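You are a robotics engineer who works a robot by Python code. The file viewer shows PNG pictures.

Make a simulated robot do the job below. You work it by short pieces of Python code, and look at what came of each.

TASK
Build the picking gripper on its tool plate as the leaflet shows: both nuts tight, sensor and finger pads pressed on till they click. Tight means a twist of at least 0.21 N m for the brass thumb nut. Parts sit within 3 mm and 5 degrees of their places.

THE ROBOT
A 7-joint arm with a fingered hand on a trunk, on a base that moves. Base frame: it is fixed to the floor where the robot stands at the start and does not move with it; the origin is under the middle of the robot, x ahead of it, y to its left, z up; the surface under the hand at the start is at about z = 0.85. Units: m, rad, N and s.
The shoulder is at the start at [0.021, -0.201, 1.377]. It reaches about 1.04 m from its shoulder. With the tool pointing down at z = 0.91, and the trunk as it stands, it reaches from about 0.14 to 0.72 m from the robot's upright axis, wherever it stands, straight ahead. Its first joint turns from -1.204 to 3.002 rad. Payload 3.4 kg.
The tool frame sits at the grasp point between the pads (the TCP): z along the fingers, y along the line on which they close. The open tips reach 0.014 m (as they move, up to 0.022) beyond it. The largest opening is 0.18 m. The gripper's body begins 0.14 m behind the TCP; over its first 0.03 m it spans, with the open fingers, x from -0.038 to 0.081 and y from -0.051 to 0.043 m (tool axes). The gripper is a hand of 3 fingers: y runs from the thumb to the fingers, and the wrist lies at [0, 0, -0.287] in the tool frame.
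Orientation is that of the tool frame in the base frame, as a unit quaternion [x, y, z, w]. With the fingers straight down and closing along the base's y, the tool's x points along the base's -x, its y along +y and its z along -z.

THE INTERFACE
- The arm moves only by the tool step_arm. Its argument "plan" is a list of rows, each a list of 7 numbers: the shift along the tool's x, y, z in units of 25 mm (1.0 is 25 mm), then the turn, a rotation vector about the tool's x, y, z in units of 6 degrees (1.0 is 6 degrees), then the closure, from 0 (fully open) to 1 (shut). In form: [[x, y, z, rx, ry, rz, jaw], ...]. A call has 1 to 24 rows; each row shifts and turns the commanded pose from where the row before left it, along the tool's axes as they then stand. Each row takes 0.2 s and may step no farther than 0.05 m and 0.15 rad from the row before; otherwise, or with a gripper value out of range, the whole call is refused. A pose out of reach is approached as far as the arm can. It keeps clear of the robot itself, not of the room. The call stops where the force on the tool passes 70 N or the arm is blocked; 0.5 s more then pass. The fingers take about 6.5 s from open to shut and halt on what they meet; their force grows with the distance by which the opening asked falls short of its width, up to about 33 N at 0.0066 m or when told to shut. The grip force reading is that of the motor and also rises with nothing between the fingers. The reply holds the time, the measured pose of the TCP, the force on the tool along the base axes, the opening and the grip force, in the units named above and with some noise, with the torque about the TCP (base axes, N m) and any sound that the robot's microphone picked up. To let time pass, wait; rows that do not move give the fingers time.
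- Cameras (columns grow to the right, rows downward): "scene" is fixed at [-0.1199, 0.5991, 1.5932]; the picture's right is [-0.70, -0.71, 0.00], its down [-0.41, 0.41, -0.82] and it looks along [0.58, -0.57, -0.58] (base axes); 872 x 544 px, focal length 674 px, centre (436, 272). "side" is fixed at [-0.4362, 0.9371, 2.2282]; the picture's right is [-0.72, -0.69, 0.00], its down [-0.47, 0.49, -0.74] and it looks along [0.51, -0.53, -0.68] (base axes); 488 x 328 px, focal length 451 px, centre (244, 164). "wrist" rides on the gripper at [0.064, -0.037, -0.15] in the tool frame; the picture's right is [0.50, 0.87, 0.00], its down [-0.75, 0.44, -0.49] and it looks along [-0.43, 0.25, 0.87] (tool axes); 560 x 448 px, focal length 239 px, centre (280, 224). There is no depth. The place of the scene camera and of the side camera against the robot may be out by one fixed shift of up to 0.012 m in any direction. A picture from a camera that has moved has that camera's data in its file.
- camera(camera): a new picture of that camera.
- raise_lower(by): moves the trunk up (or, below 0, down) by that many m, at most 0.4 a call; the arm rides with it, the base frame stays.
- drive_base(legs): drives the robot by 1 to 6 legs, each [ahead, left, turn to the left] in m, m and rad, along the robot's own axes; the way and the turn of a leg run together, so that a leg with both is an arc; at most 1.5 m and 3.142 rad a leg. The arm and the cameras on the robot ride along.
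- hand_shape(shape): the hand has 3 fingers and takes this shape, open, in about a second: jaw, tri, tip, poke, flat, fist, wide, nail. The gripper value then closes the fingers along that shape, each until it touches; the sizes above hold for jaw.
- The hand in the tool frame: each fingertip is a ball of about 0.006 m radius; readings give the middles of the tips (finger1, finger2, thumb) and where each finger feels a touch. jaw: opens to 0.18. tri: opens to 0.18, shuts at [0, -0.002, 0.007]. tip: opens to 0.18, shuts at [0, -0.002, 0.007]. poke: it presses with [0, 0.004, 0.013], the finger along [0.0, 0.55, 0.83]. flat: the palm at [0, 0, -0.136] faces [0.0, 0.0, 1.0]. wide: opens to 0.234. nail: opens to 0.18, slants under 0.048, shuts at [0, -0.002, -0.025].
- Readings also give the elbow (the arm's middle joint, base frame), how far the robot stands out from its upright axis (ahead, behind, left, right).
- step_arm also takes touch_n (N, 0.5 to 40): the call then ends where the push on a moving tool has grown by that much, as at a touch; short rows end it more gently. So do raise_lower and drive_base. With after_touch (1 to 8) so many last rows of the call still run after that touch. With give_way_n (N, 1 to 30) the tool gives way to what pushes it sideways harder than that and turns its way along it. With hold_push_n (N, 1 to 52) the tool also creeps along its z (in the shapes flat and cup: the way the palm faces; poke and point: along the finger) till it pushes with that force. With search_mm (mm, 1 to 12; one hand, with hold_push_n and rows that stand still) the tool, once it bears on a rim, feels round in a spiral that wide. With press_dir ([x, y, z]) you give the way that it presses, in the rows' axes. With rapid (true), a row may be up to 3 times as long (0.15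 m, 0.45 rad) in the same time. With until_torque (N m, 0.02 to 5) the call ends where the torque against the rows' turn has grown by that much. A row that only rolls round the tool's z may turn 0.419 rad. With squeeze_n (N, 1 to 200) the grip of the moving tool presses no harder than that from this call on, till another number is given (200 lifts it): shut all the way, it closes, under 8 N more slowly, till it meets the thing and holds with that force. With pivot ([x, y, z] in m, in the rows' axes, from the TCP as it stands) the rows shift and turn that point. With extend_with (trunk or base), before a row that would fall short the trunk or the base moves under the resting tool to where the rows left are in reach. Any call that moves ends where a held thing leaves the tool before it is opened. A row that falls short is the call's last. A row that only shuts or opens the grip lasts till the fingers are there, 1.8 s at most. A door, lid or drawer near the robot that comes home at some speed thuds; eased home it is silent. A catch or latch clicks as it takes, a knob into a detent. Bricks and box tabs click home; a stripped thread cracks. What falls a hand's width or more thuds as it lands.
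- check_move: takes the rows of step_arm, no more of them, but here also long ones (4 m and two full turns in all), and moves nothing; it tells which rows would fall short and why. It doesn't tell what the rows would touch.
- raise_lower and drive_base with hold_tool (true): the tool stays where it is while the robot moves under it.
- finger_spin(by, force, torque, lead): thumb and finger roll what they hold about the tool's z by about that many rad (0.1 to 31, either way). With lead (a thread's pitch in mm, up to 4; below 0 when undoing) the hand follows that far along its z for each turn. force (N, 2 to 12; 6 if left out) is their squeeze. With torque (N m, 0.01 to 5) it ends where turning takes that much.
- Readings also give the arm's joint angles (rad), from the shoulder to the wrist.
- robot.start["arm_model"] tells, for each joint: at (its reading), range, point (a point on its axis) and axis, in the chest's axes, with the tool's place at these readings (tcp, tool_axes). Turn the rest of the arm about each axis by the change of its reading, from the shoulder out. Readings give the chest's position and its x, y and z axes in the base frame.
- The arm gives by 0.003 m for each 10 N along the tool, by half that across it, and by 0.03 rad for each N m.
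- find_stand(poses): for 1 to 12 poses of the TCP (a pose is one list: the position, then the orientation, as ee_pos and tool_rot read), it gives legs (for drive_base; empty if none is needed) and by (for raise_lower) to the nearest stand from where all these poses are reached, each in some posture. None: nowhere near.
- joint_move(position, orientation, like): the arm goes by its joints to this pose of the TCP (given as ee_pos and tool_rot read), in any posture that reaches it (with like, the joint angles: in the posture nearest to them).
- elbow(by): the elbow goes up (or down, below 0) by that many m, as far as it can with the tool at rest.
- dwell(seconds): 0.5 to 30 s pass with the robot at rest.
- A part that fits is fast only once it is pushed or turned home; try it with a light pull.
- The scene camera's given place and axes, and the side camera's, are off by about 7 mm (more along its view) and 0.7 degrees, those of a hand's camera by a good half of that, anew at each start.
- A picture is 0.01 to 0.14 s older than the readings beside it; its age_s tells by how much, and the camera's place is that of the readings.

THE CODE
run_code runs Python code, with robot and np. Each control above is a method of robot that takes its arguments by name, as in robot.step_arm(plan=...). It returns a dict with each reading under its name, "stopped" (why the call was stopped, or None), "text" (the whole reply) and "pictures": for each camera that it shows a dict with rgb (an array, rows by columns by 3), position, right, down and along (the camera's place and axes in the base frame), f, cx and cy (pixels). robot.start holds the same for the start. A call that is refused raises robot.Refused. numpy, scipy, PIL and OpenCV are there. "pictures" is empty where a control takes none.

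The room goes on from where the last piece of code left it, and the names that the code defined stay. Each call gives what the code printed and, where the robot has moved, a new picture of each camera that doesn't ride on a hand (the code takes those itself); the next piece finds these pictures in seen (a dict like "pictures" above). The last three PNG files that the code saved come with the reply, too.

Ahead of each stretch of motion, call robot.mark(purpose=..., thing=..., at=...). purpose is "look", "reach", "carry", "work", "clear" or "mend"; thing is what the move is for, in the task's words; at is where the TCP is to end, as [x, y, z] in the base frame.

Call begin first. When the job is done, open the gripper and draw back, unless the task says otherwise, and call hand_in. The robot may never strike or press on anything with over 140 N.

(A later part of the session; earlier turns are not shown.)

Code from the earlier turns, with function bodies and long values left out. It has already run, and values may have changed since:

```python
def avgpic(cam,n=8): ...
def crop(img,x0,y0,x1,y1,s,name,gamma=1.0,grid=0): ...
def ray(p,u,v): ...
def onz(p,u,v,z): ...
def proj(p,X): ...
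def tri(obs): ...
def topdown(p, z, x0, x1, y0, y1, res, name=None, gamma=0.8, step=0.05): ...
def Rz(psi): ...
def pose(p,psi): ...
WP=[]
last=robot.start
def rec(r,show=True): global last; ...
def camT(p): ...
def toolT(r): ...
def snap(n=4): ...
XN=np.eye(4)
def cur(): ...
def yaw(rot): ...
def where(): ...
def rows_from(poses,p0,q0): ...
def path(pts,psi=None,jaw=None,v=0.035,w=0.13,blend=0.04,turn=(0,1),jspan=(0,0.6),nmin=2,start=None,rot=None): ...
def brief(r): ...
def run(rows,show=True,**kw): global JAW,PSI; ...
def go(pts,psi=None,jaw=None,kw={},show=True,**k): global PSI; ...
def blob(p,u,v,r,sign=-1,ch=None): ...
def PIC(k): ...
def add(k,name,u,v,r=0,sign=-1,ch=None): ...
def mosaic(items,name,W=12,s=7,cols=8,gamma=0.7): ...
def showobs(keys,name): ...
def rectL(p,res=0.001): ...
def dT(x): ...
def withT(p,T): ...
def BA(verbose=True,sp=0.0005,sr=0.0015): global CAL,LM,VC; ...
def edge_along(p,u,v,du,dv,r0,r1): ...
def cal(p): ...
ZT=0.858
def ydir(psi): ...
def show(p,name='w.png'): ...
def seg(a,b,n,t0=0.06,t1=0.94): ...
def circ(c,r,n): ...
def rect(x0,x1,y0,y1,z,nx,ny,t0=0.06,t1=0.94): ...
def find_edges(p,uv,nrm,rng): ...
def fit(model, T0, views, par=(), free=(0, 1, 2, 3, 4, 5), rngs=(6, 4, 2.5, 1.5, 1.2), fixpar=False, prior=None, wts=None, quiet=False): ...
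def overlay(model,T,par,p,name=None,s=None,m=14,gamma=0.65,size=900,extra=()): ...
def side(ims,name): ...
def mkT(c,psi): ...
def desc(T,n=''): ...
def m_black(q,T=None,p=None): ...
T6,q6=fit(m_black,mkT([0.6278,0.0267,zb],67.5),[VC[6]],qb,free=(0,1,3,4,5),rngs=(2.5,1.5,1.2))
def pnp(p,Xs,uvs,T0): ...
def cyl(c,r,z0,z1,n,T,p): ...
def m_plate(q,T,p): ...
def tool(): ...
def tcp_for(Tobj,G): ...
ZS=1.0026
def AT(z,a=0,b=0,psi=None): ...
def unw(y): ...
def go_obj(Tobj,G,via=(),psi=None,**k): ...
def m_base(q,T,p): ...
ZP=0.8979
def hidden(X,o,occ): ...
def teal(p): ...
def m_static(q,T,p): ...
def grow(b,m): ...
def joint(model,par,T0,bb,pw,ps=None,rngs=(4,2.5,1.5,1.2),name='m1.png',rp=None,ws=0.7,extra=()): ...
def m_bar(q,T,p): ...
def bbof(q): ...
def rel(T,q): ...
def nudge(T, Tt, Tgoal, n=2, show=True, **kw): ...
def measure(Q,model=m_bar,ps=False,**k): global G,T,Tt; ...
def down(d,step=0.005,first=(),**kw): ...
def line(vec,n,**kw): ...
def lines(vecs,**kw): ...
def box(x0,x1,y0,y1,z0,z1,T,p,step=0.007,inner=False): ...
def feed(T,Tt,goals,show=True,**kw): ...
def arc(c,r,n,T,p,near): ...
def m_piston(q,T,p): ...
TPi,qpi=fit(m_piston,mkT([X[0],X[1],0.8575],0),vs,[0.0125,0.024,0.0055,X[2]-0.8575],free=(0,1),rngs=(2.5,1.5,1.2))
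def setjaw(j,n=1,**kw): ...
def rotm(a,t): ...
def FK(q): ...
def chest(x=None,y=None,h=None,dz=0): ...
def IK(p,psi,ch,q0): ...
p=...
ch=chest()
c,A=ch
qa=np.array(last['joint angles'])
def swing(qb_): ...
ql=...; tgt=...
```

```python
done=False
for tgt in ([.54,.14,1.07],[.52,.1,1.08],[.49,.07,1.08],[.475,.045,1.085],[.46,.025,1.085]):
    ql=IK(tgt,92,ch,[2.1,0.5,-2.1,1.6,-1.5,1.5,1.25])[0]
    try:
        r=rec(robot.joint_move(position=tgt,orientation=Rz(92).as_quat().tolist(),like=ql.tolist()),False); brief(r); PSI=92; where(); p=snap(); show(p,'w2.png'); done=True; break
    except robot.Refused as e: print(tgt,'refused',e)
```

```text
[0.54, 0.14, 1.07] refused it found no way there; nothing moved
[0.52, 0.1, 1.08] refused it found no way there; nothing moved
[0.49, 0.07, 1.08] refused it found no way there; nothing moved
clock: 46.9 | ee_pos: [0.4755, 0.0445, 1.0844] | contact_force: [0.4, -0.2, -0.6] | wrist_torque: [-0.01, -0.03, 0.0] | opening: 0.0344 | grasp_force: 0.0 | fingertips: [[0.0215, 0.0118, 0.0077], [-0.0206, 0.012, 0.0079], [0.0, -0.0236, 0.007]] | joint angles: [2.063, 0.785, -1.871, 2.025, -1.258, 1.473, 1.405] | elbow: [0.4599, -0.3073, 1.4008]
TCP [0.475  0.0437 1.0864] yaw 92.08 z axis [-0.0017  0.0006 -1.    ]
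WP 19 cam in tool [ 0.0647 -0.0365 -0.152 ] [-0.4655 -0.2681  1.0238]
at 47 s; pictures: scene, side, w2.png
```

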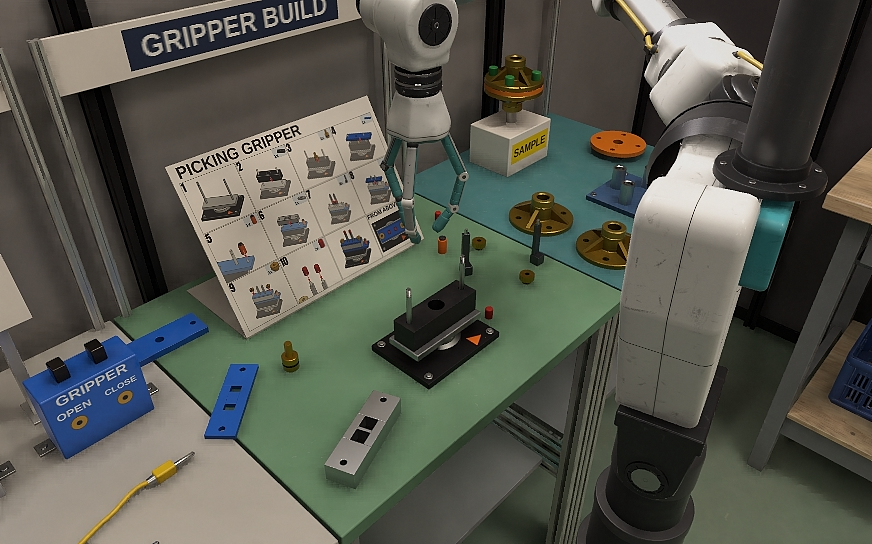

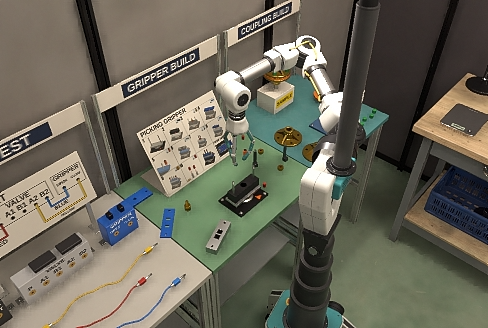

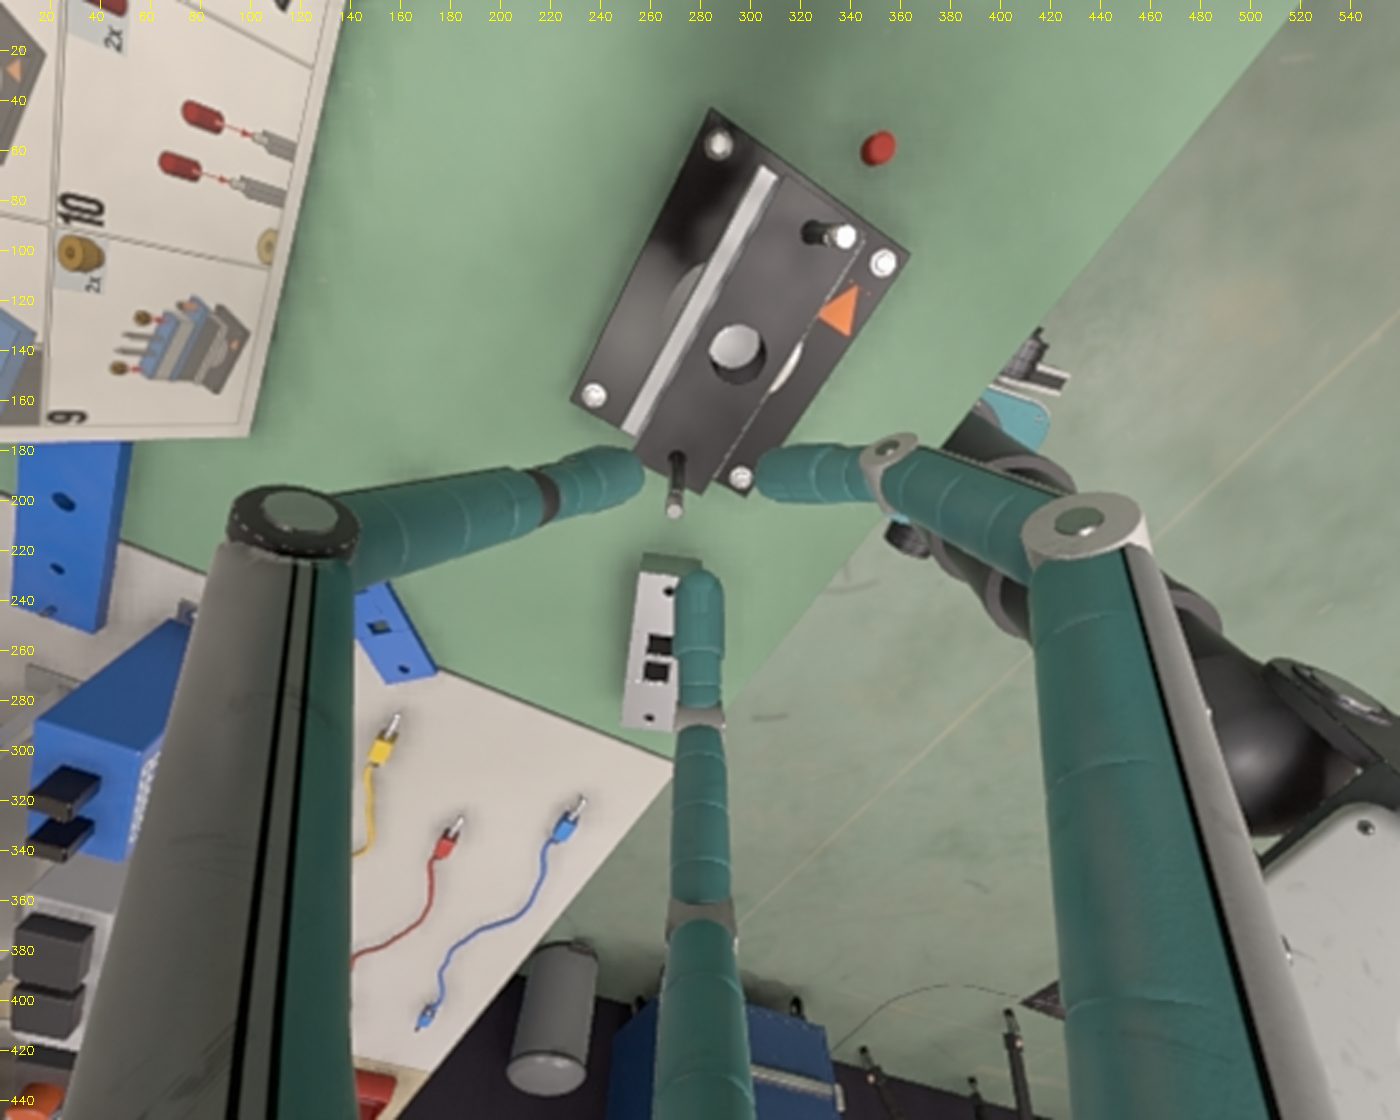

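```python
for a in [('k2',264.3,67.6,5.5,1),('k1',332.3,112.6,5,1),('k3',220.3,166,4.6,1),('k4',280,197.3,4.3,1),('gA',253.3,242.5,2.3),('gB',248,291.7,2),('lC',15.2,210.3,3.5),('lB',13.8,236.3,2.3),('cB',151,273.6,2),('sL',244.6,214.4),('sR',303,108)]: add(18,*a)
for a in [('k1',353,105,5,1),('k3',237.6,158,4.6,1),('k4',296.4,190.8,4.3,1),('gB',259.6,287,2),('lC',25.5,200.6,3.8),('lB',23,227.3,2.3),('cB',161.3,267.6,2),('sL',269.8,204.5),('sR',338.3,94.5,4,1)]: add(19,*a)
h=np.array([0.5877,0.2202,0.935])
rows=path([[h[0]-0.005,h[1]-0.01,1.01],h],92,0.8,blend=0.08); print(robot.check_move(plan=rows)['text'])
run(rows); where(); p=cal(snap()); show(p)
T_,_=fit(m_piston,TPi,[p],qpi,free=(0,1),fixpar=True,rngs=(4,2.5,1.5)); desc(T_); overlay(m_piston,T_,qpi,p,'m1.png',size=600);
```

```text
every row is in reach
fingertips at the last pose, as now bent (base frame): [[0.577, 0.2, 0.927], [0.575, 0.242, 0.926], [0.612, 0.222, 0.927]]
clock: 49.5 | ee_pos: [0.5894, 0.2197, 0.9341] | contact_force: [1.0, -0.8, -0.6] | wrist_torque: [0.0, 0.0, -0.03] | opening: 0.0344 | grasp_force: 0.0 | fingertips: [[0.0215, 0.0118, 0.0077], [-0.0206, 0.012, 0.0079], [0.0, -0.0236, 0.007]] | joint angles: [1.735, 0.295, -1.937, 1.365, -1.365, 1.286, 1.246] | elbow: [0.5196, -0.1134, 1.3181] | joints allow a turn about the tool's z of: [1.745, -4.189]
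TCP [0.5891 0.2194 0.9345] yaw 92.11 z axis [-0.002  -0.0018 -1.    ]
WP 20 cam in tool [ 0.0642 -0.0368 -0.1504] [-0.4661 -0.2683  1.0234]
fit: n 51 med 0.32 par 
 pos [0.5873 0.2208 0.8575] yaw,pitch,roll [0. 0. 0.]
at 49 s; pictures: scene, side, w.png, m1.png
```

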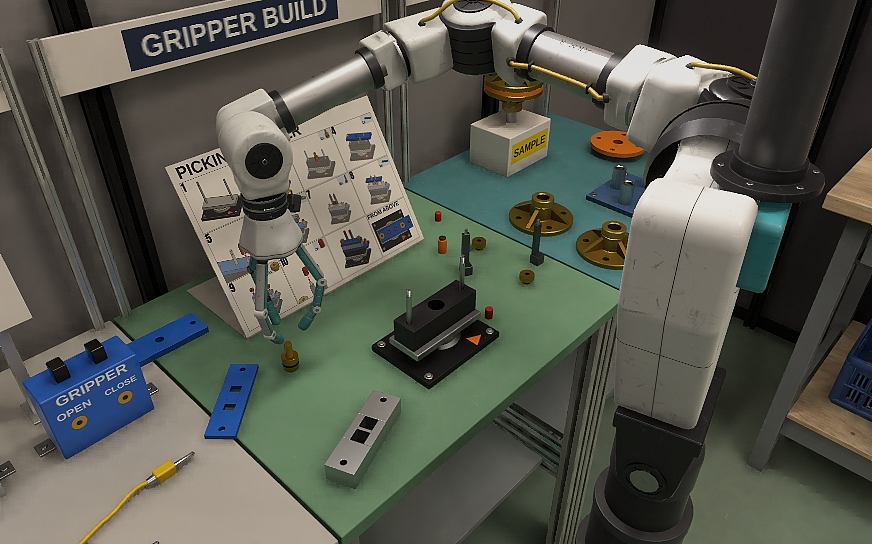

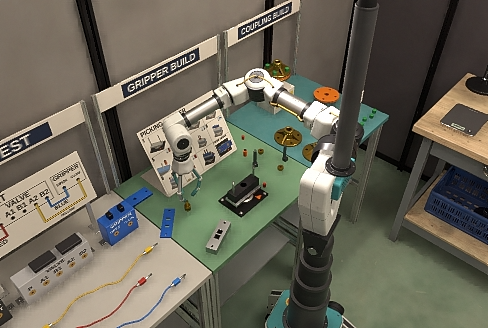

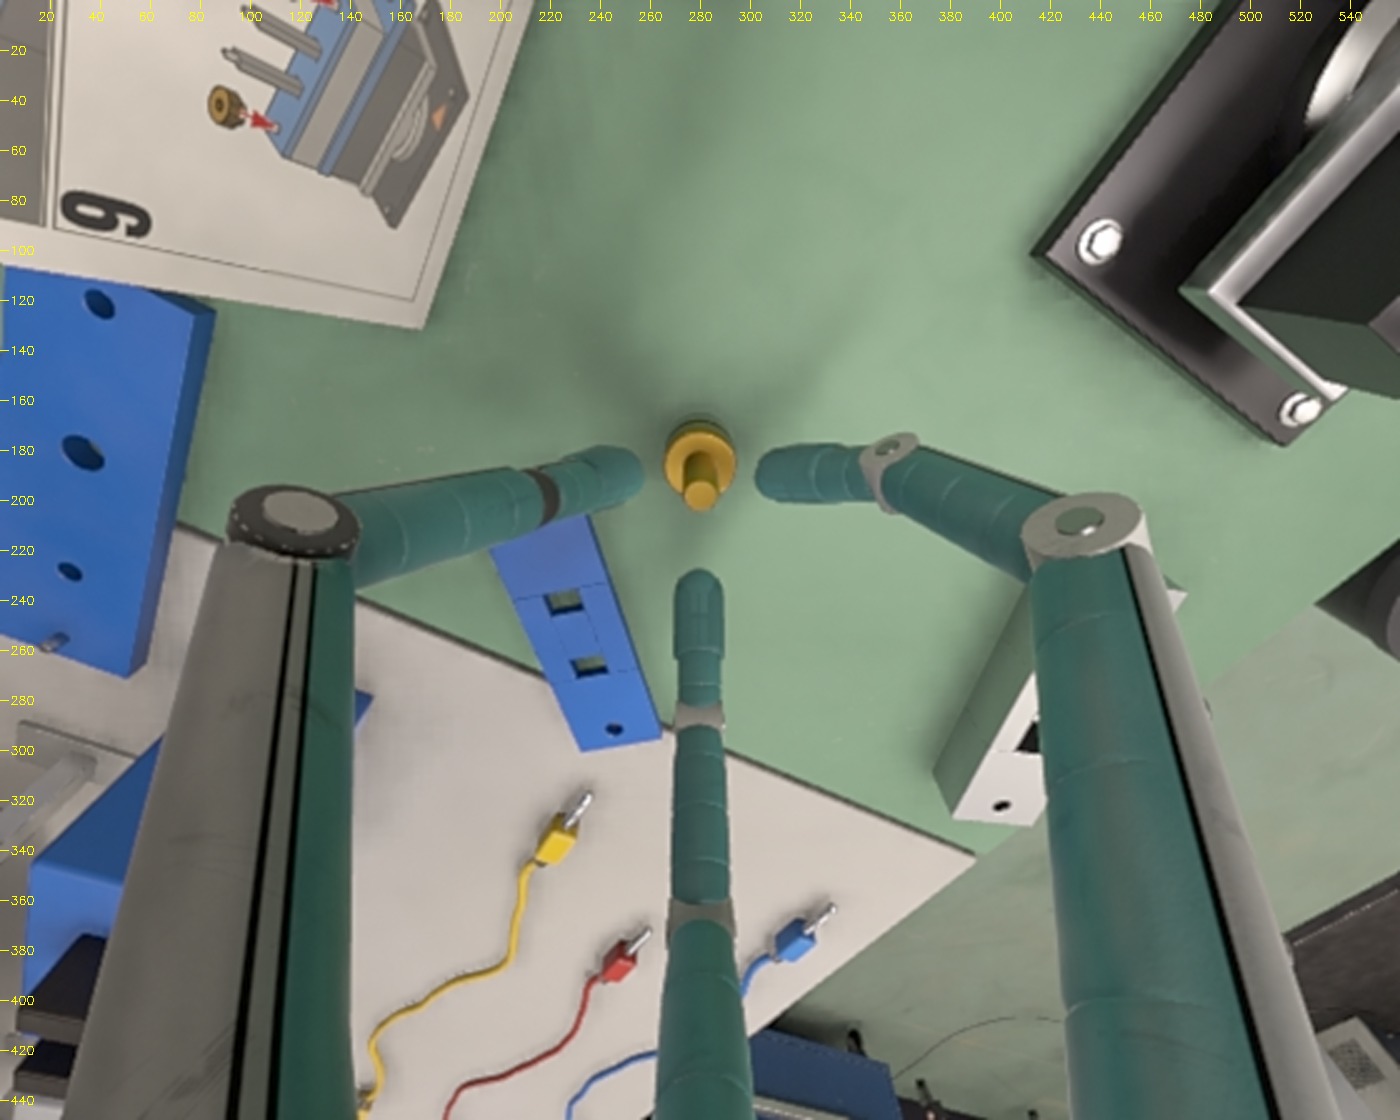

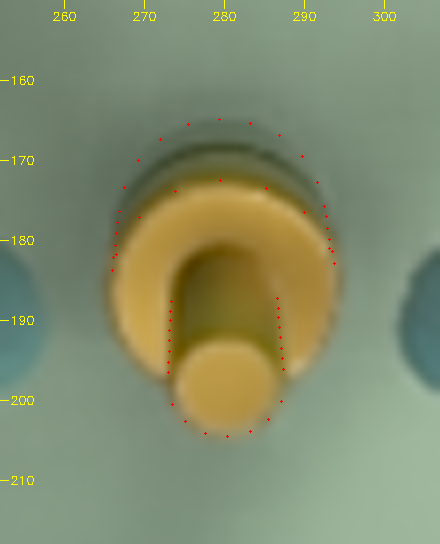

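```python
for a in [('k3',440,96.6,8.5,1),('k4',520.3,163.6,7,1),('gB',400.6,322,2.8),('lA',39.7,121.5,5.5),('lC',33.4,181,7.5),('lB',28,228.6,4.2),('cB',245.8,291.6,3)]: add(20,*a)
go([[0.5873,0.2208,0.918],[0.5873,0.2208,0.9072]],92,0.86,v=0.012,blend=0.005); p=cal(snap())
T_,_=fit(m_piston,TPi,[p],qpi,free=(0,1),fixpar=True,rngs=(4,2.5,1.5)); off=(np.linalg.inv(tool())@T_@[0,0,0.043,1])[:3]; print(off)
if np.hypot(*off[:2])<0.003:
    setjaw(1.0,squeeze_n=10); where(); p=cal(snap())
    T_,_=fit(m_piston,T_,[p],qpi,free=(0,1),fixpar=True,rngs=(4,2.5,1.5)); print((np.linalg.inv(tool())@T_@[0,0,0.043,1])[:3])
S1=cal(avgpic('scene',5)); side([overlay(m_piston,T_,qpi,p,size=700,m=30),overlay(m_piston,T_,qpi,S1,size=700,m=25)],'m1.png')
```

```text
clock: 50.8 | ee_pos: [0.5877, 0.2218, 0.9076] | contact_force: [0.7, -0.6, -0.5] | wrist_torque: [0.03, 0.0, -0.02] | opening: 0.0232 | grasp_force: 0.2 | fingertips: [[0.0161, 0.0085, 0.0067], [-0.0165, 0.0094, 0.0081], [-0.0004, -0.0192, 0.0069]] | joint angles: [1.714, 0.279, -1.974, 1.354, -1.372, 1.241, 1.25] | elbow: [0.5228, -0.1104, 1.3057] | joints allow a turn about the tool's z of: [1.745, -4.189]
TCP [0.5875 0.2213 0.9075] yaw 92.01 z axis [ 0.0003  0.0018 -1.    ]
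WP 21 cam in tool [ 0.065  -0.0364 -0.1498] [-0.4656 -0.2731  1.0239]
fit: n 50 med 0.33 par 
[0.0003 0.0001 0.007 ]
clock: 52.0 | ee_pos: [0.5881, 0.2219, 0.9062] | contact_force: [0.8, -0.5, -0.3] | mean force: [0.11, -0.13, 0.29] | wrist_torque: [-0.01, -0.02, 0.01] | opening: 0.0074 | grasp_force: 6.5 | fingertips: [[0.0085, 0.0042, 0.0072], [-0.0105, 0.0046, 0.0082], [-0.0001, -0.0093, 0.0071]] | touch: [[0.0049, 0.0033, 0.0072], [-0.0059, 0.0042, 0.0077], [-0.0002, -0.0053, 0.0069]] | joint angles: [1.714, 0.279, -1.974, 1.354, -1.372, 1.241, 1.251] | elbow: [0.5216, -0.1119, 1.3046] | joints allow a turn about the tool's z of: [1.745, -4.189]
TCP [0.5875 0.2213 0.907 ] yaw 92.01 z axis [ 0.0003  0.002  -1.    ]
WP 22 cam in tool [ 0.0648 -0.036  -0.1508] [-0.4643 -0.2707  1.0243]
fit: n 32 med 0.29 par 
[ 0.0009 -0.0008  0.0065]
at 52 s; pictures: scene, side, m1.png
```

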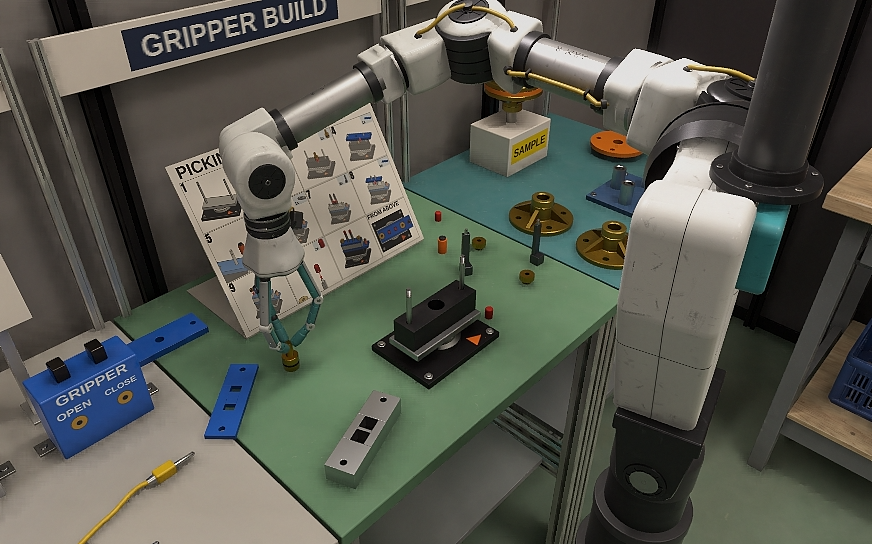

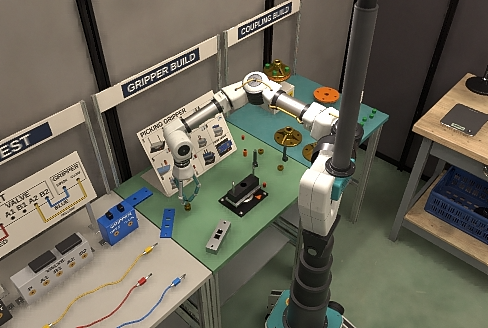

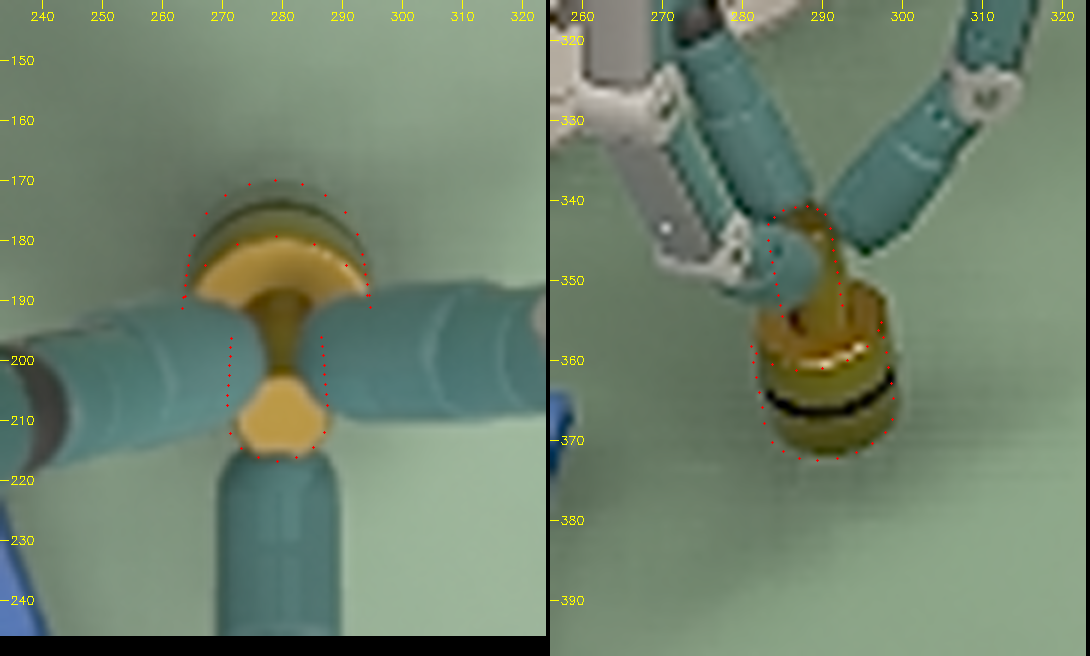

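```python
BA(False,sp=0.0008,sr=0.0017); print(CAL['W'],LM['sR'],LM['sL'],AT(ZS,-0.0597)[:3,3],AT(ZS,0.0597)[:3,3])
TBk,_=fit(m_black,AT(0.9377),[VC[18],VC[19]],q6,free=(0,1,2,5),fixpar=True,rngs=(2,1.5,1.2)); desc(TBk)
G=np.linalg.inv(tool())@T_
robot.mark(purpose='carry',thing='brass piston',at=[TBk[0,3],TBk[1,3],0.95])
t,q=tcp_for(mkT([TBk[0,3],TBk[1,3],0.9377+0.007],0),G)
go([[0.585,0.215,1.0],[0.52,0.07,1.03],t+[0.004,0,0.018],t],92,v=0.03,blend=[0.07,0.05,0.015])
p=cal(snap()); S1=cal(avgpic('scene',6))
def m_piston2(q,T,p):
    rb,hb,rr,H=q; M=cyl([0,0],rb,0.002,hb-0.002,6,T,p)+arc([0,0,0.0005],rb,11,T,p,True)+arc([0,0,hb],rb,11,T,p,True)
    return M+(circ([0,0,H],rr-0.0003,16) if p['f']<300 else cyl([0,0],rr,hb+0.003,hb+0.012,4,T,p))
T,Tt=joint(m_piston2,qpi,tool()@G,[-.012,.012,-.012,.012,0,.05],p,S1,rp=[.003,.003,.001,.05,.05,.001]); desc(T); print('off',T[:3,3]-TBk[:3,3], 'top',(T@[0,0,0.043,1])[:3],Tt[:3,3])
```

```text
[-0.0007 -0.0008  0.0014 -0.0048  0.0064  0.0021] [ 0.4681 -0.0413  1.0023] [0.4646 0.0783 1.0014] [ 0.468  -0.0415  1.0026] [0.4646 0.0779 1.0026]
fit: n 223 med 0.25 par 
 pos [0.4669 0.0188 0.9383] yaw,pitch,roll [91.7  0.   0. ]
clock: 55.1 | ee_pos: [0.4643, 0.0212, 0.9943] | contact_force: [-0.6, -0.3, -1.6] | wrist_torque: [-0.01, 0.02, -0.02] | opening: 0.0077 | grasp_force: 10.4 | fingertips: [[0.0074, 0.0056, 0.0064], [-0.0095, 0.006, 0.007], [0.0005, -0.0085, 0.0064]] | touch: [[0.0054, 0.0045, 0.0074], [-0.006, 0.0043, 0.0082], [0.0008, -0.0049, 0.007]] | joint angles: [1.963, 0.838, -1.99, 2.119, -1.431, 1.332, 1.445] | elbow: [0.4632, -0.3227, 1.3649] | joints allow a turn about the tool's z of: [1.571, -4.363]
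TCP [0.4641 0.0207 0.9946] yaw 92.05 z axis [-0.002  -0.0008 -1.    ]
WP 23 cam in tool [ 0.0642 -0.0368 -0.1504] [-0.4651 -0.2669  1.0247]
edges [134, 29, 40] tool corr [ 0.001   0.0004  0.0001  0.0005 -0.0004  0.0004]
 pos [0.464  0.0188 0.9445] yaw,pitch,roll [ 0.02 -0.79 -0.49]
off [-0.0028 -0.      0.0062] top [0.4634 0.0192 0.9875] [0.4638 0.0197 0.9946]
at 55 s; pictures: scene, side, m1.png
```

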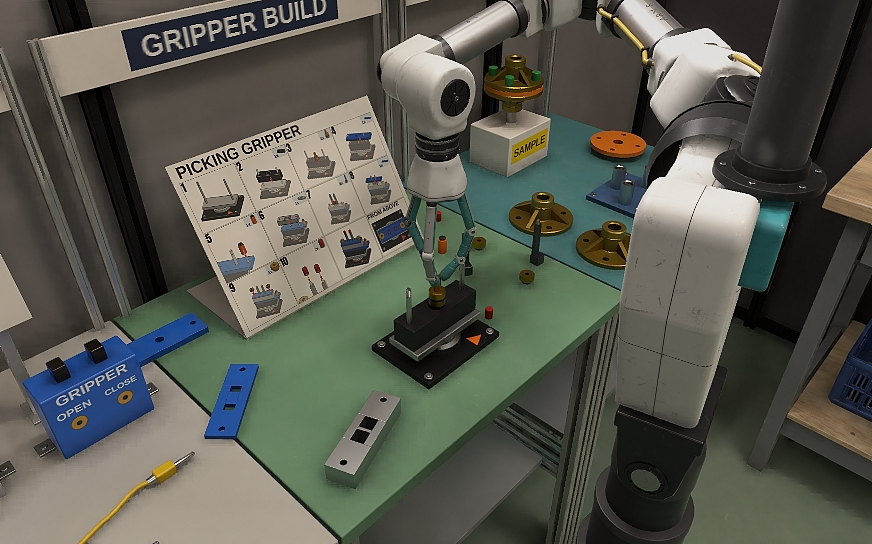

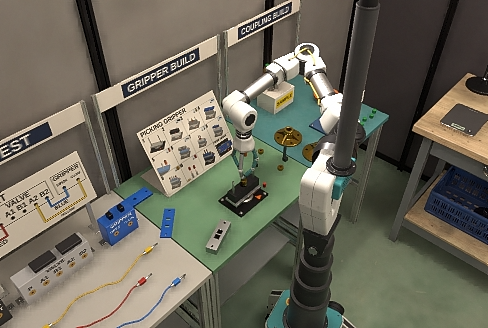

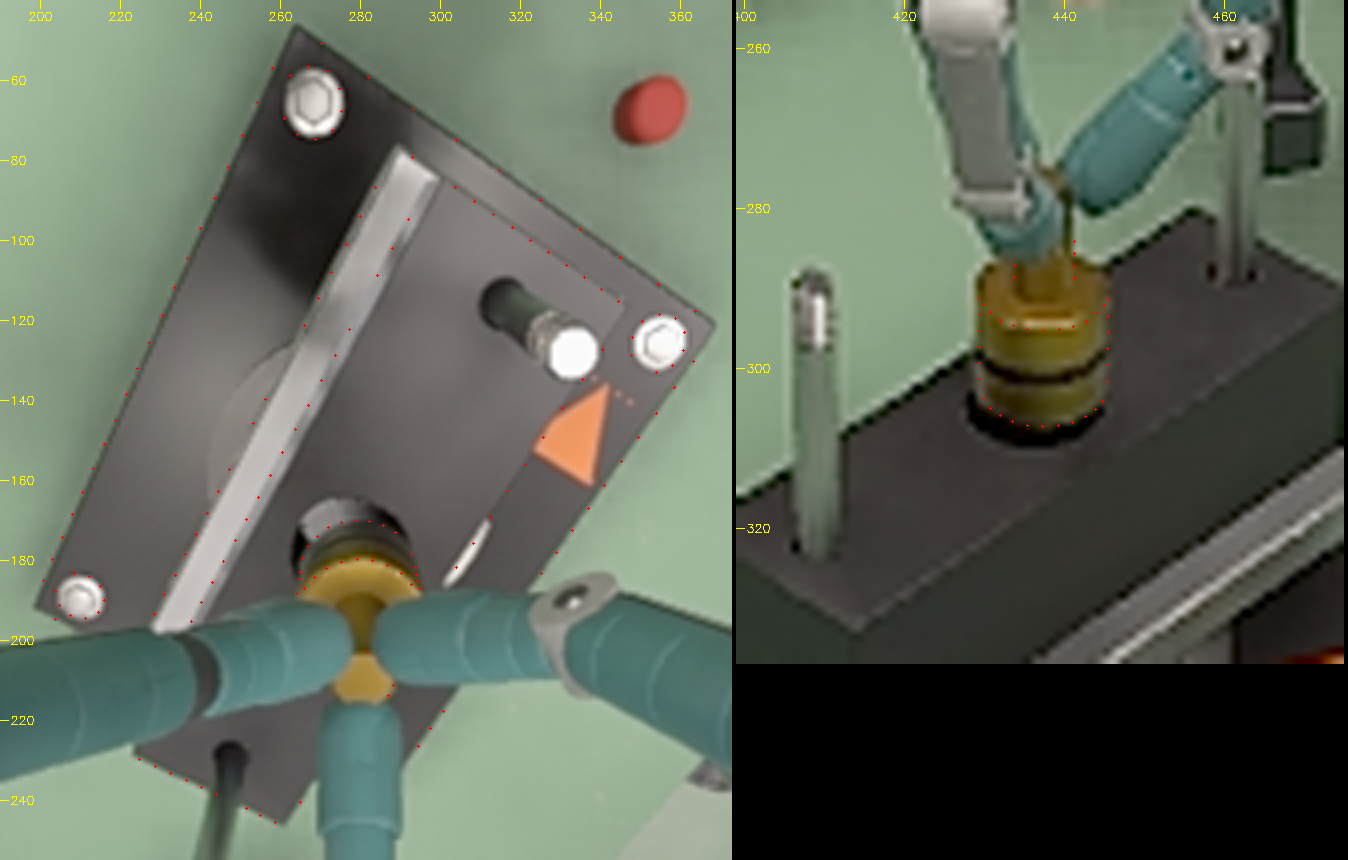

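```python
def pcam(Tt,k=-1): return withT(WP[k],Tt@XN@dT(CAL['W']))
Tb,_=fit(m_black,TBk,[pcam(Tt)],q6,free=(0,1,5),fixpar=True,rngs=(2,1.5,1.2)); desc(Tb)
dv=Tb[:3,3]-T[:3,3]; print(dv)
lines([[dv[0]*.6,dv[1]*.6,-0.0015],[dv[0]*.4,dv[1]*.4,-0.002]]); G=np.linalg.inv(Tt)@T
p=cal(snap()); S1=cal(avgpic('scene',6))
T,Tt=joint(m_piston2,qpi,tool()@G,[-.012,.012,-.012,.012,0,.05],p,S1,rp=[.003,.003,.001,.05,.05,.001]); desc(T)
Tb,_=fit(m_black,TBk,[pcam(Tt)],q6,free=(0,1,5),fixpar=True,rngs=(2,1.5,1.2)); print('off',T[:3,3]-Tb[:3,3])
```

```text
fit: n 108 med 0.28 par 
 pos [0.4666 0.0182 0.9383] yaw,pitch,roll [91.95  0.    0.  ]
[ 0.0025 -0.0006 -0.0062]
clock: 55.9 | ee_pos: [0.4677, 0.0205, 0.9909] | contact_force: [0.6, -0.5, -1.5] | wrist_torque: [0.03, 0.01, 0.03] | opening: 0.008 | grasp_force: 10.0 | fingertips: [[0.0074, 0.0056, 0.0064], [-0.0095, 0.006, 0.007], [0.0001, -0.0087, 0.0057]] | touch: [[0.0047, 0.0039, 0.007], [-0.0062, 0.0046, 0.008], [0.0001, -0.0053, 0.0073]] | joint angles: [1.957, 0.838, -1.993, 2.112, -1.438, 1.328, 1.438] | elbow: [0.4643, -0.3219, 1.3635] | joints allow a turn about the tool's z of: [1.571, -4.363]
WP 24 cam in tool [ 0.0642 -0.0366 -0.1488] [-0.4648 -0.2667  1.0252]
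edges [128, 29, 40] tool corr [ 0.0005  0.001  -0.0008  0.0001 -0.0008  0.0006]
 pos [0.4662 0.0166 0.9403] yaw,pitch,roll [-0.04 -0.18 -3.97]
fit: n 100 med 0.25 par 
off [-0.0003 -0.0015  0.0021]
at 56 s; pictures: scene, side, m1.png
```

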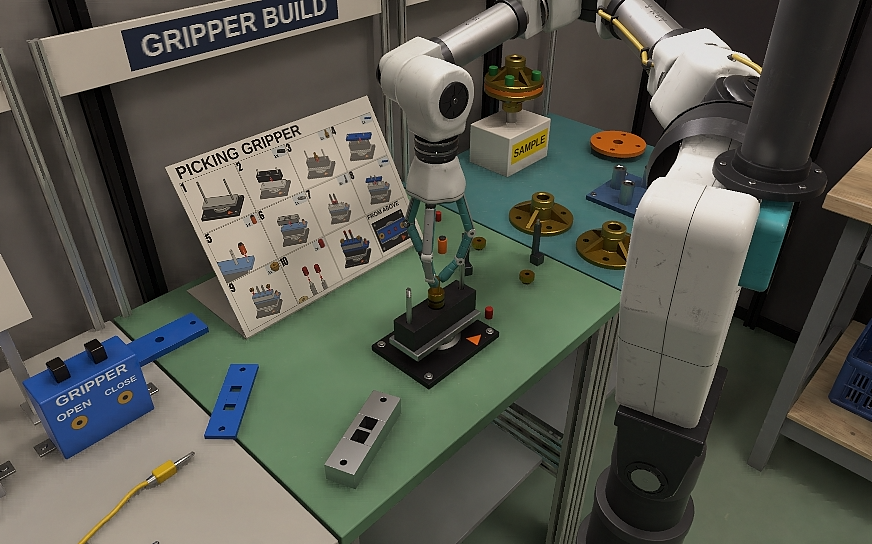

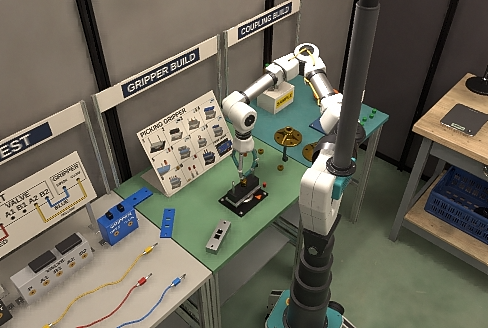

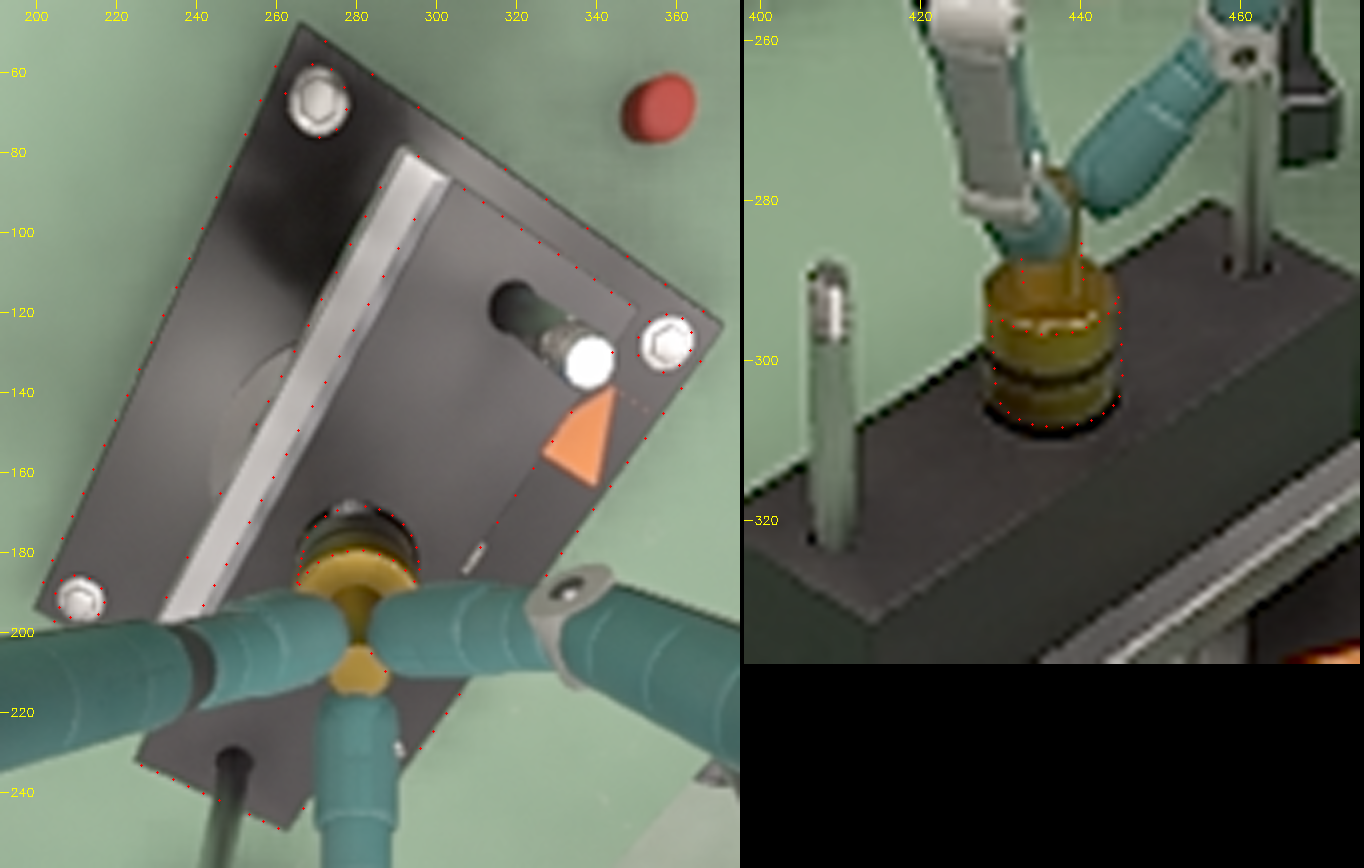

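```python
T=Tt@G; dv=Tb[:3,3]-T[:3,3]; print(dv)
d=T[2,3]-ZP+0.001
lines([[dv[0],dv[1],-0.001],[0,0,-0.0015],[0,0,-0.002],[0,0,-0.003]]+[[0,0,-(d-0.0135)/6]]*6+[[0,0,-0.002]]*3,touch_n=4); where()
p=cal(snap()); S1=cal(avgpic('scene',5)); side([crop(p['rgb'],220,130,340,250,6,None,0.7,20),crop(S1['rgb'],395,265,475,335,8,None,0.7,20)],'m1.png'); desc(tool()@G)
```

```text
[-0.0001 -0.0005 -0.0021]
clock: 58.9 | ee_pos: [0.4658, 0.0193, 0.949] | contact_force: [1.0, 0.0, 1.8] | wrist_torque: [-0.01, -0.04, 0.0] | opening: 0.0073 | grasp_force: 10.5 | fingertips: [[0.0074, 0.0056, 0.0064], [-0.0089, 0.0059, 0.0084], [-0.0007, -0.009, 0.0069]] | touch: [[0.0046, 0.0044, 0.0066], [-0.0069, 0.0043, 0.0069], [0.0002, -0.0053, 0.0068]] | joint angles: [1.88, 0.826, -2.023, 2.108, -1.525, 1.274, 1.464] | elbow: [0.4706, -0.3163, 1.3434] | joints allow a turn about the tool's z of: [1.571, -4.363]
TCP [0.466  0.0192 0.9494] yaw 92.02 z axis [-0.0011 -0.0003 -1.    ]
WP 25 cam in tool [ 0.0639 -0.0371 -0.1505] [-0.4644 -0.2679  1.025 ]
 pos [0.4663 0.0183 0.8993] yaw,pitch,roll [ 0.01 -0.81 -0.49]
at 59 s; pictures: scene, side, m1.png
```

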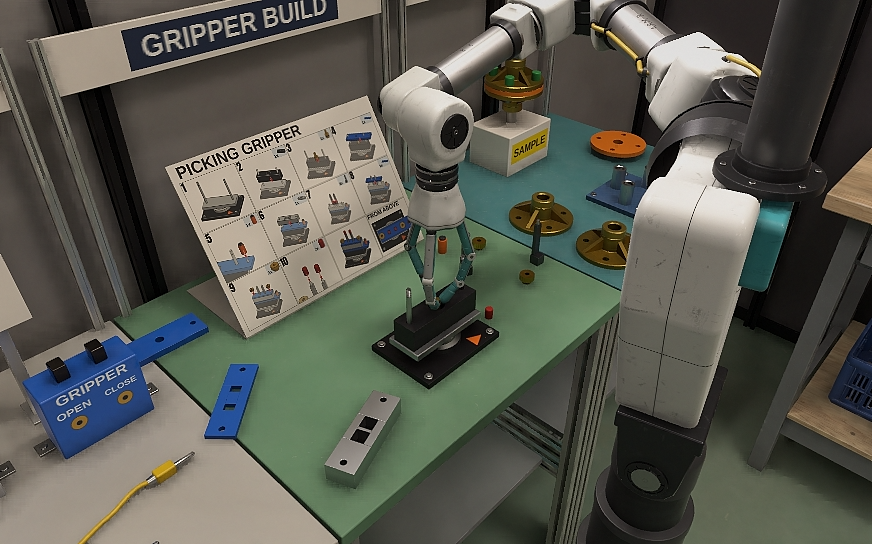

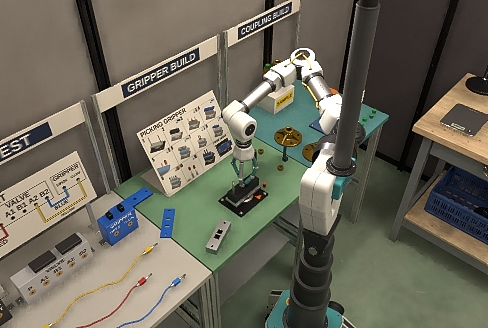

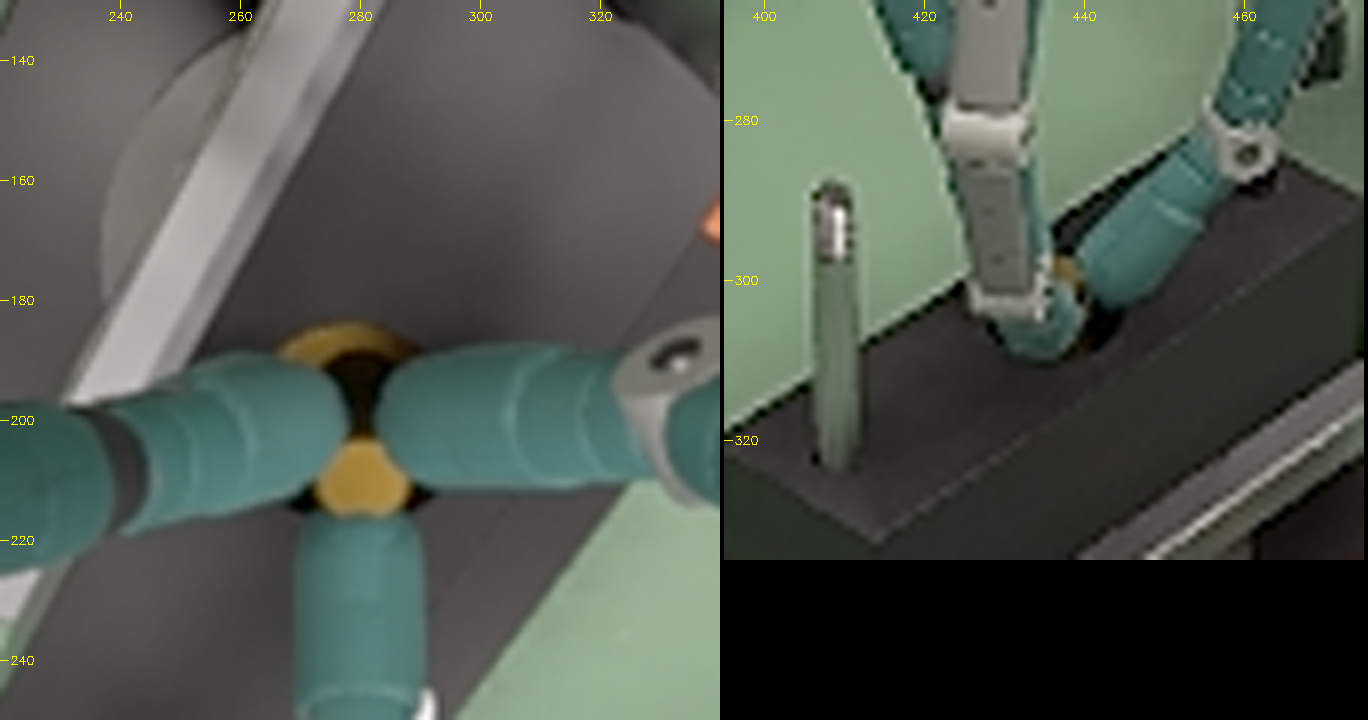

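```python
print(LM['lA'],LM['lC'],LM['lB'])
d=LM['lA']-LM['lB']; psl=np.degrees(np.arctan2(d[1],d[0]))%360; print(psl)
# plate frame: +x toward the short end, peg at -x
def m_long(q,T,p):
    x0,W,H,rc=q; return m_bar((x0,0.072,W,H,[(-0.0597,0.0047),(0.0597,0.0047),(0,rc)]),T,p)
vs=[VC[20],VC[19],VC[18],VC['S']]
TL,ql=fit(m_long,mkT(LM['lC'],psl),vs,[-0.115,0.0436,0.0135,0.007],free=(0,1,2,5),rngs=(4,2.5,1.5,1.2)); desc(TL)
side([overlay(m_long,TL,ql,p,size=700) for p in vs[:2]],'m1.png')
Li=np.linalg.inv(TL)
print('peg',Li@np.r_[onz(VC[20],24.5,255.5,TL[2,3]),1], Li@np.r_[tri([(VC[20],18.3,258.3),(VC[6],143,330.5),(VC[4],174.5,376)])[0],1])
print('box', tri([(VC['S'],135,354.5),(VC[19],56,301)]),tri([(VC['S'],117.5,336),(VC[19],13,287)]), onz(VC['S'],154,409,ZT))
for st in [(.08,.14,40),(.09,.17,40),(.09,.14,45),(.10,.16,45),(.08,.2,40)]:
    q,e,el,m=IK([.775,.365,.871],272,chest(*st),[1.6,0.2,-1.8,1.2,-1.4,1.3,-2]); print(st,q.round(2),round(e,3),round(m,2),el.round(2))
```

```text
[0.783  0.2823 0.8681] [0.7823 0.3423 0.8684] [0.7786 0.3977 0.8724]
272.185893740984
fit: n 327 med 0.17 par [-0.1115  0.0534  0.0116  0.0068]
 pos [0.7821 0.342  0.8687] yaw,pitch,roll [-89.37   0.     0.  ]
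peg [-0.1008  0.0005  0.      1.    ] [ 0.1064 -0.066   0.0841  1.    ]
box (array([0.6569, 0.4163, 0.9647]), [array([0.12, 0.12]), array([-0.2 ,  0.07])]) (array([0.7147, 0.4165, 0.9641]), [array([-0.5 , -0.59]), array([ 1.05, -0.31])]) [0.6554 0.4166 0.858 ]
(0.08, 0.14, 40) [ 1.53  0.63 -1.84  0.91 -1.42  1.3  -2.22] 0.0 0.71 [0.61 0.06 1.25]
(0.09, 0.17, 40) [ 1.55  0.72 -1.85  1.05 -1.44  1.29 -2.17] 0.0 0.72 [0.62 0.06 1.25]
(0.09, 0.14, 45) [ 1.55  0.78 -1.85  1.05 -1.44  1.29 -2.14] 0.0 0.72 [0.63 0.05 1.25]
(0.1, 0.16, 45) [ 1.56  0.84 -1.86  1.14 -1.46  1.28 -2.11] 0.0 0.71 [0.64 0.05 1.26]
(0.08, 0.2, 40) [ 1.55  0.78 -1.85  1.08 -1.45  1.28 -2.21] 0.0 0.72 [0.61 0.06 1.26]
at 59 s; pictures: m1.png
```

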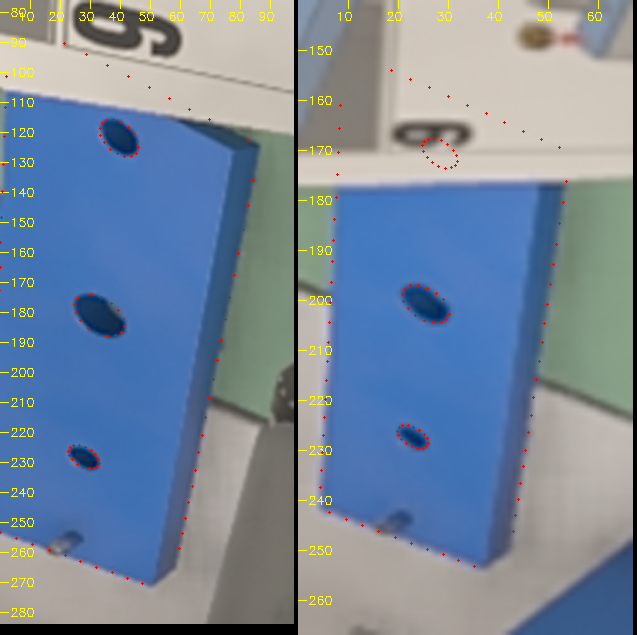

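```python
robot.mark(purpose='clear',thing='brass piston',at=[0.466,0.019,1.05])
run([[0,0,-0.04,0,0,0,0.88]]+[[0,0,-0.06,0,0,0,0.88]]*2+[[0,0,-0.3,0,0,0,0.88],[0,0,-0.8,0,0,0,0.85],[0,0,-1.1,0,0,0,0.8],[0,0,-1.1,0,0,0,0.75],[0,0,-0.6,0,0,0,0.75]]); where(); p=cal(snap()); crop(p['rgb'],180,20,380,240,5,'m1.png',0.7,20)
robot.mark(purpose='reach',thing='long blue plate',at=[0.795,0.362,0.872])
r=rec(robot.drive_base(legs=[[0.082,0.086,0.456]])); PSI=118; where()
rows=path([[0.77,0.355,1.06],[0.795,0.362,0.94]],270.6,0.47,blend=0.07,turn=(0,0.72),w=0.145); print(len(rows),robot.check_move(plan=rows)['text'])
print('sign',tri([(VC['S'],30,321),(VC['D'],102,213)]),onz(VC[20],8,288,ZT))
p=cal(snap()); show(p)
```

```text
clock: 61.1 | ee_pos: [0.4674, 0.0201, 1.0489] | contact_force: [0.1, -0.7, 0.0] | wrist_torque: [-0.02, 0.0, -0.01] | opening: 0.0444 | grasp_force: 0.1 | fingertips: [[0.0249, 0.0139, 0.0078], [-0.0246, 0.0152, 0.0064], [0.0005, -0.0289, 0.0074]] | joint angles: [2.037, 0.855, -1.923, 2.103, -1.33, 1.424, 1.41] | elbow: [0.4536, -0.3281, 1.3834] | joints allow a turn about the tool's z of: [1.571, -4.363]
TCP [0.4668 0.0189 1.0488] yaw 92.02 z axis [-0.0004 -0.0012 -1.    ]
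WP 26 cam in tool [ 0.0649 -0.0361 -0.1501] [-0.4633 -0.2674  1.0251]
clock: 63.4
ee_pos: [0.4676, 0.3246, 1.0491]
tool_rot: [0.862, -0.508, 0.0, 0.0]
contact_force: [-1.0, -0.4, 0.8]
wrist_torque: [-0.01, 0.01, 0.02]
opening: 0.0444
grasp_force: 0.0
shape: jaw
fingertips: [[0.0249, 0.0139, 0.0078], [-0.0246, 0.0152, 0.0064], [0.0005, -0.0289, 0.0074]]
joint angles: [2.035, 0.853, -1.923, 2.103, -1.33, 1.424, 1.412]
elbow: [0.6127, 0.0083, 1.3813]
trunk travel left (down, up): [-0.382, 0.16]
robot x, y, heading: [0.0906, 0.1639, 0.735]
stands out: [0.495, 0.278, 0.27, 0.554]
chest position: [0.1016, 0.1694, 1.2767]
chest axes: [[0.7388, 0.6735, -0.0237], [-0.6736, 0.7391, 0.0043], [0.0204, 0.0128, 0.9997]]
TCP [0.4686 0.3238 1.0495] yaw 119.06 z axis [-0.0044 -0.0019 -1.    ]
24 every row is in reach
fingertips at the last pose, as now bent (base frame): [[0.808, 0.388, 0.933], [0.81, 0.338, 0.934], [0.766, 0.362, 0.934]]
sign (array([0.6204, 0.5359, 1.0941]), [array([-11.35,  15.08]), array([ 2.98, -5.29])]) [0.8023 0.5256 0.858 ]
WP 27 cam in tool [ 0.0652 -0.0383 -0.1502] [-0.4704 -0.2665  1.0225]
at 63 s; pictures: scene, side, m1.png, w.png
```

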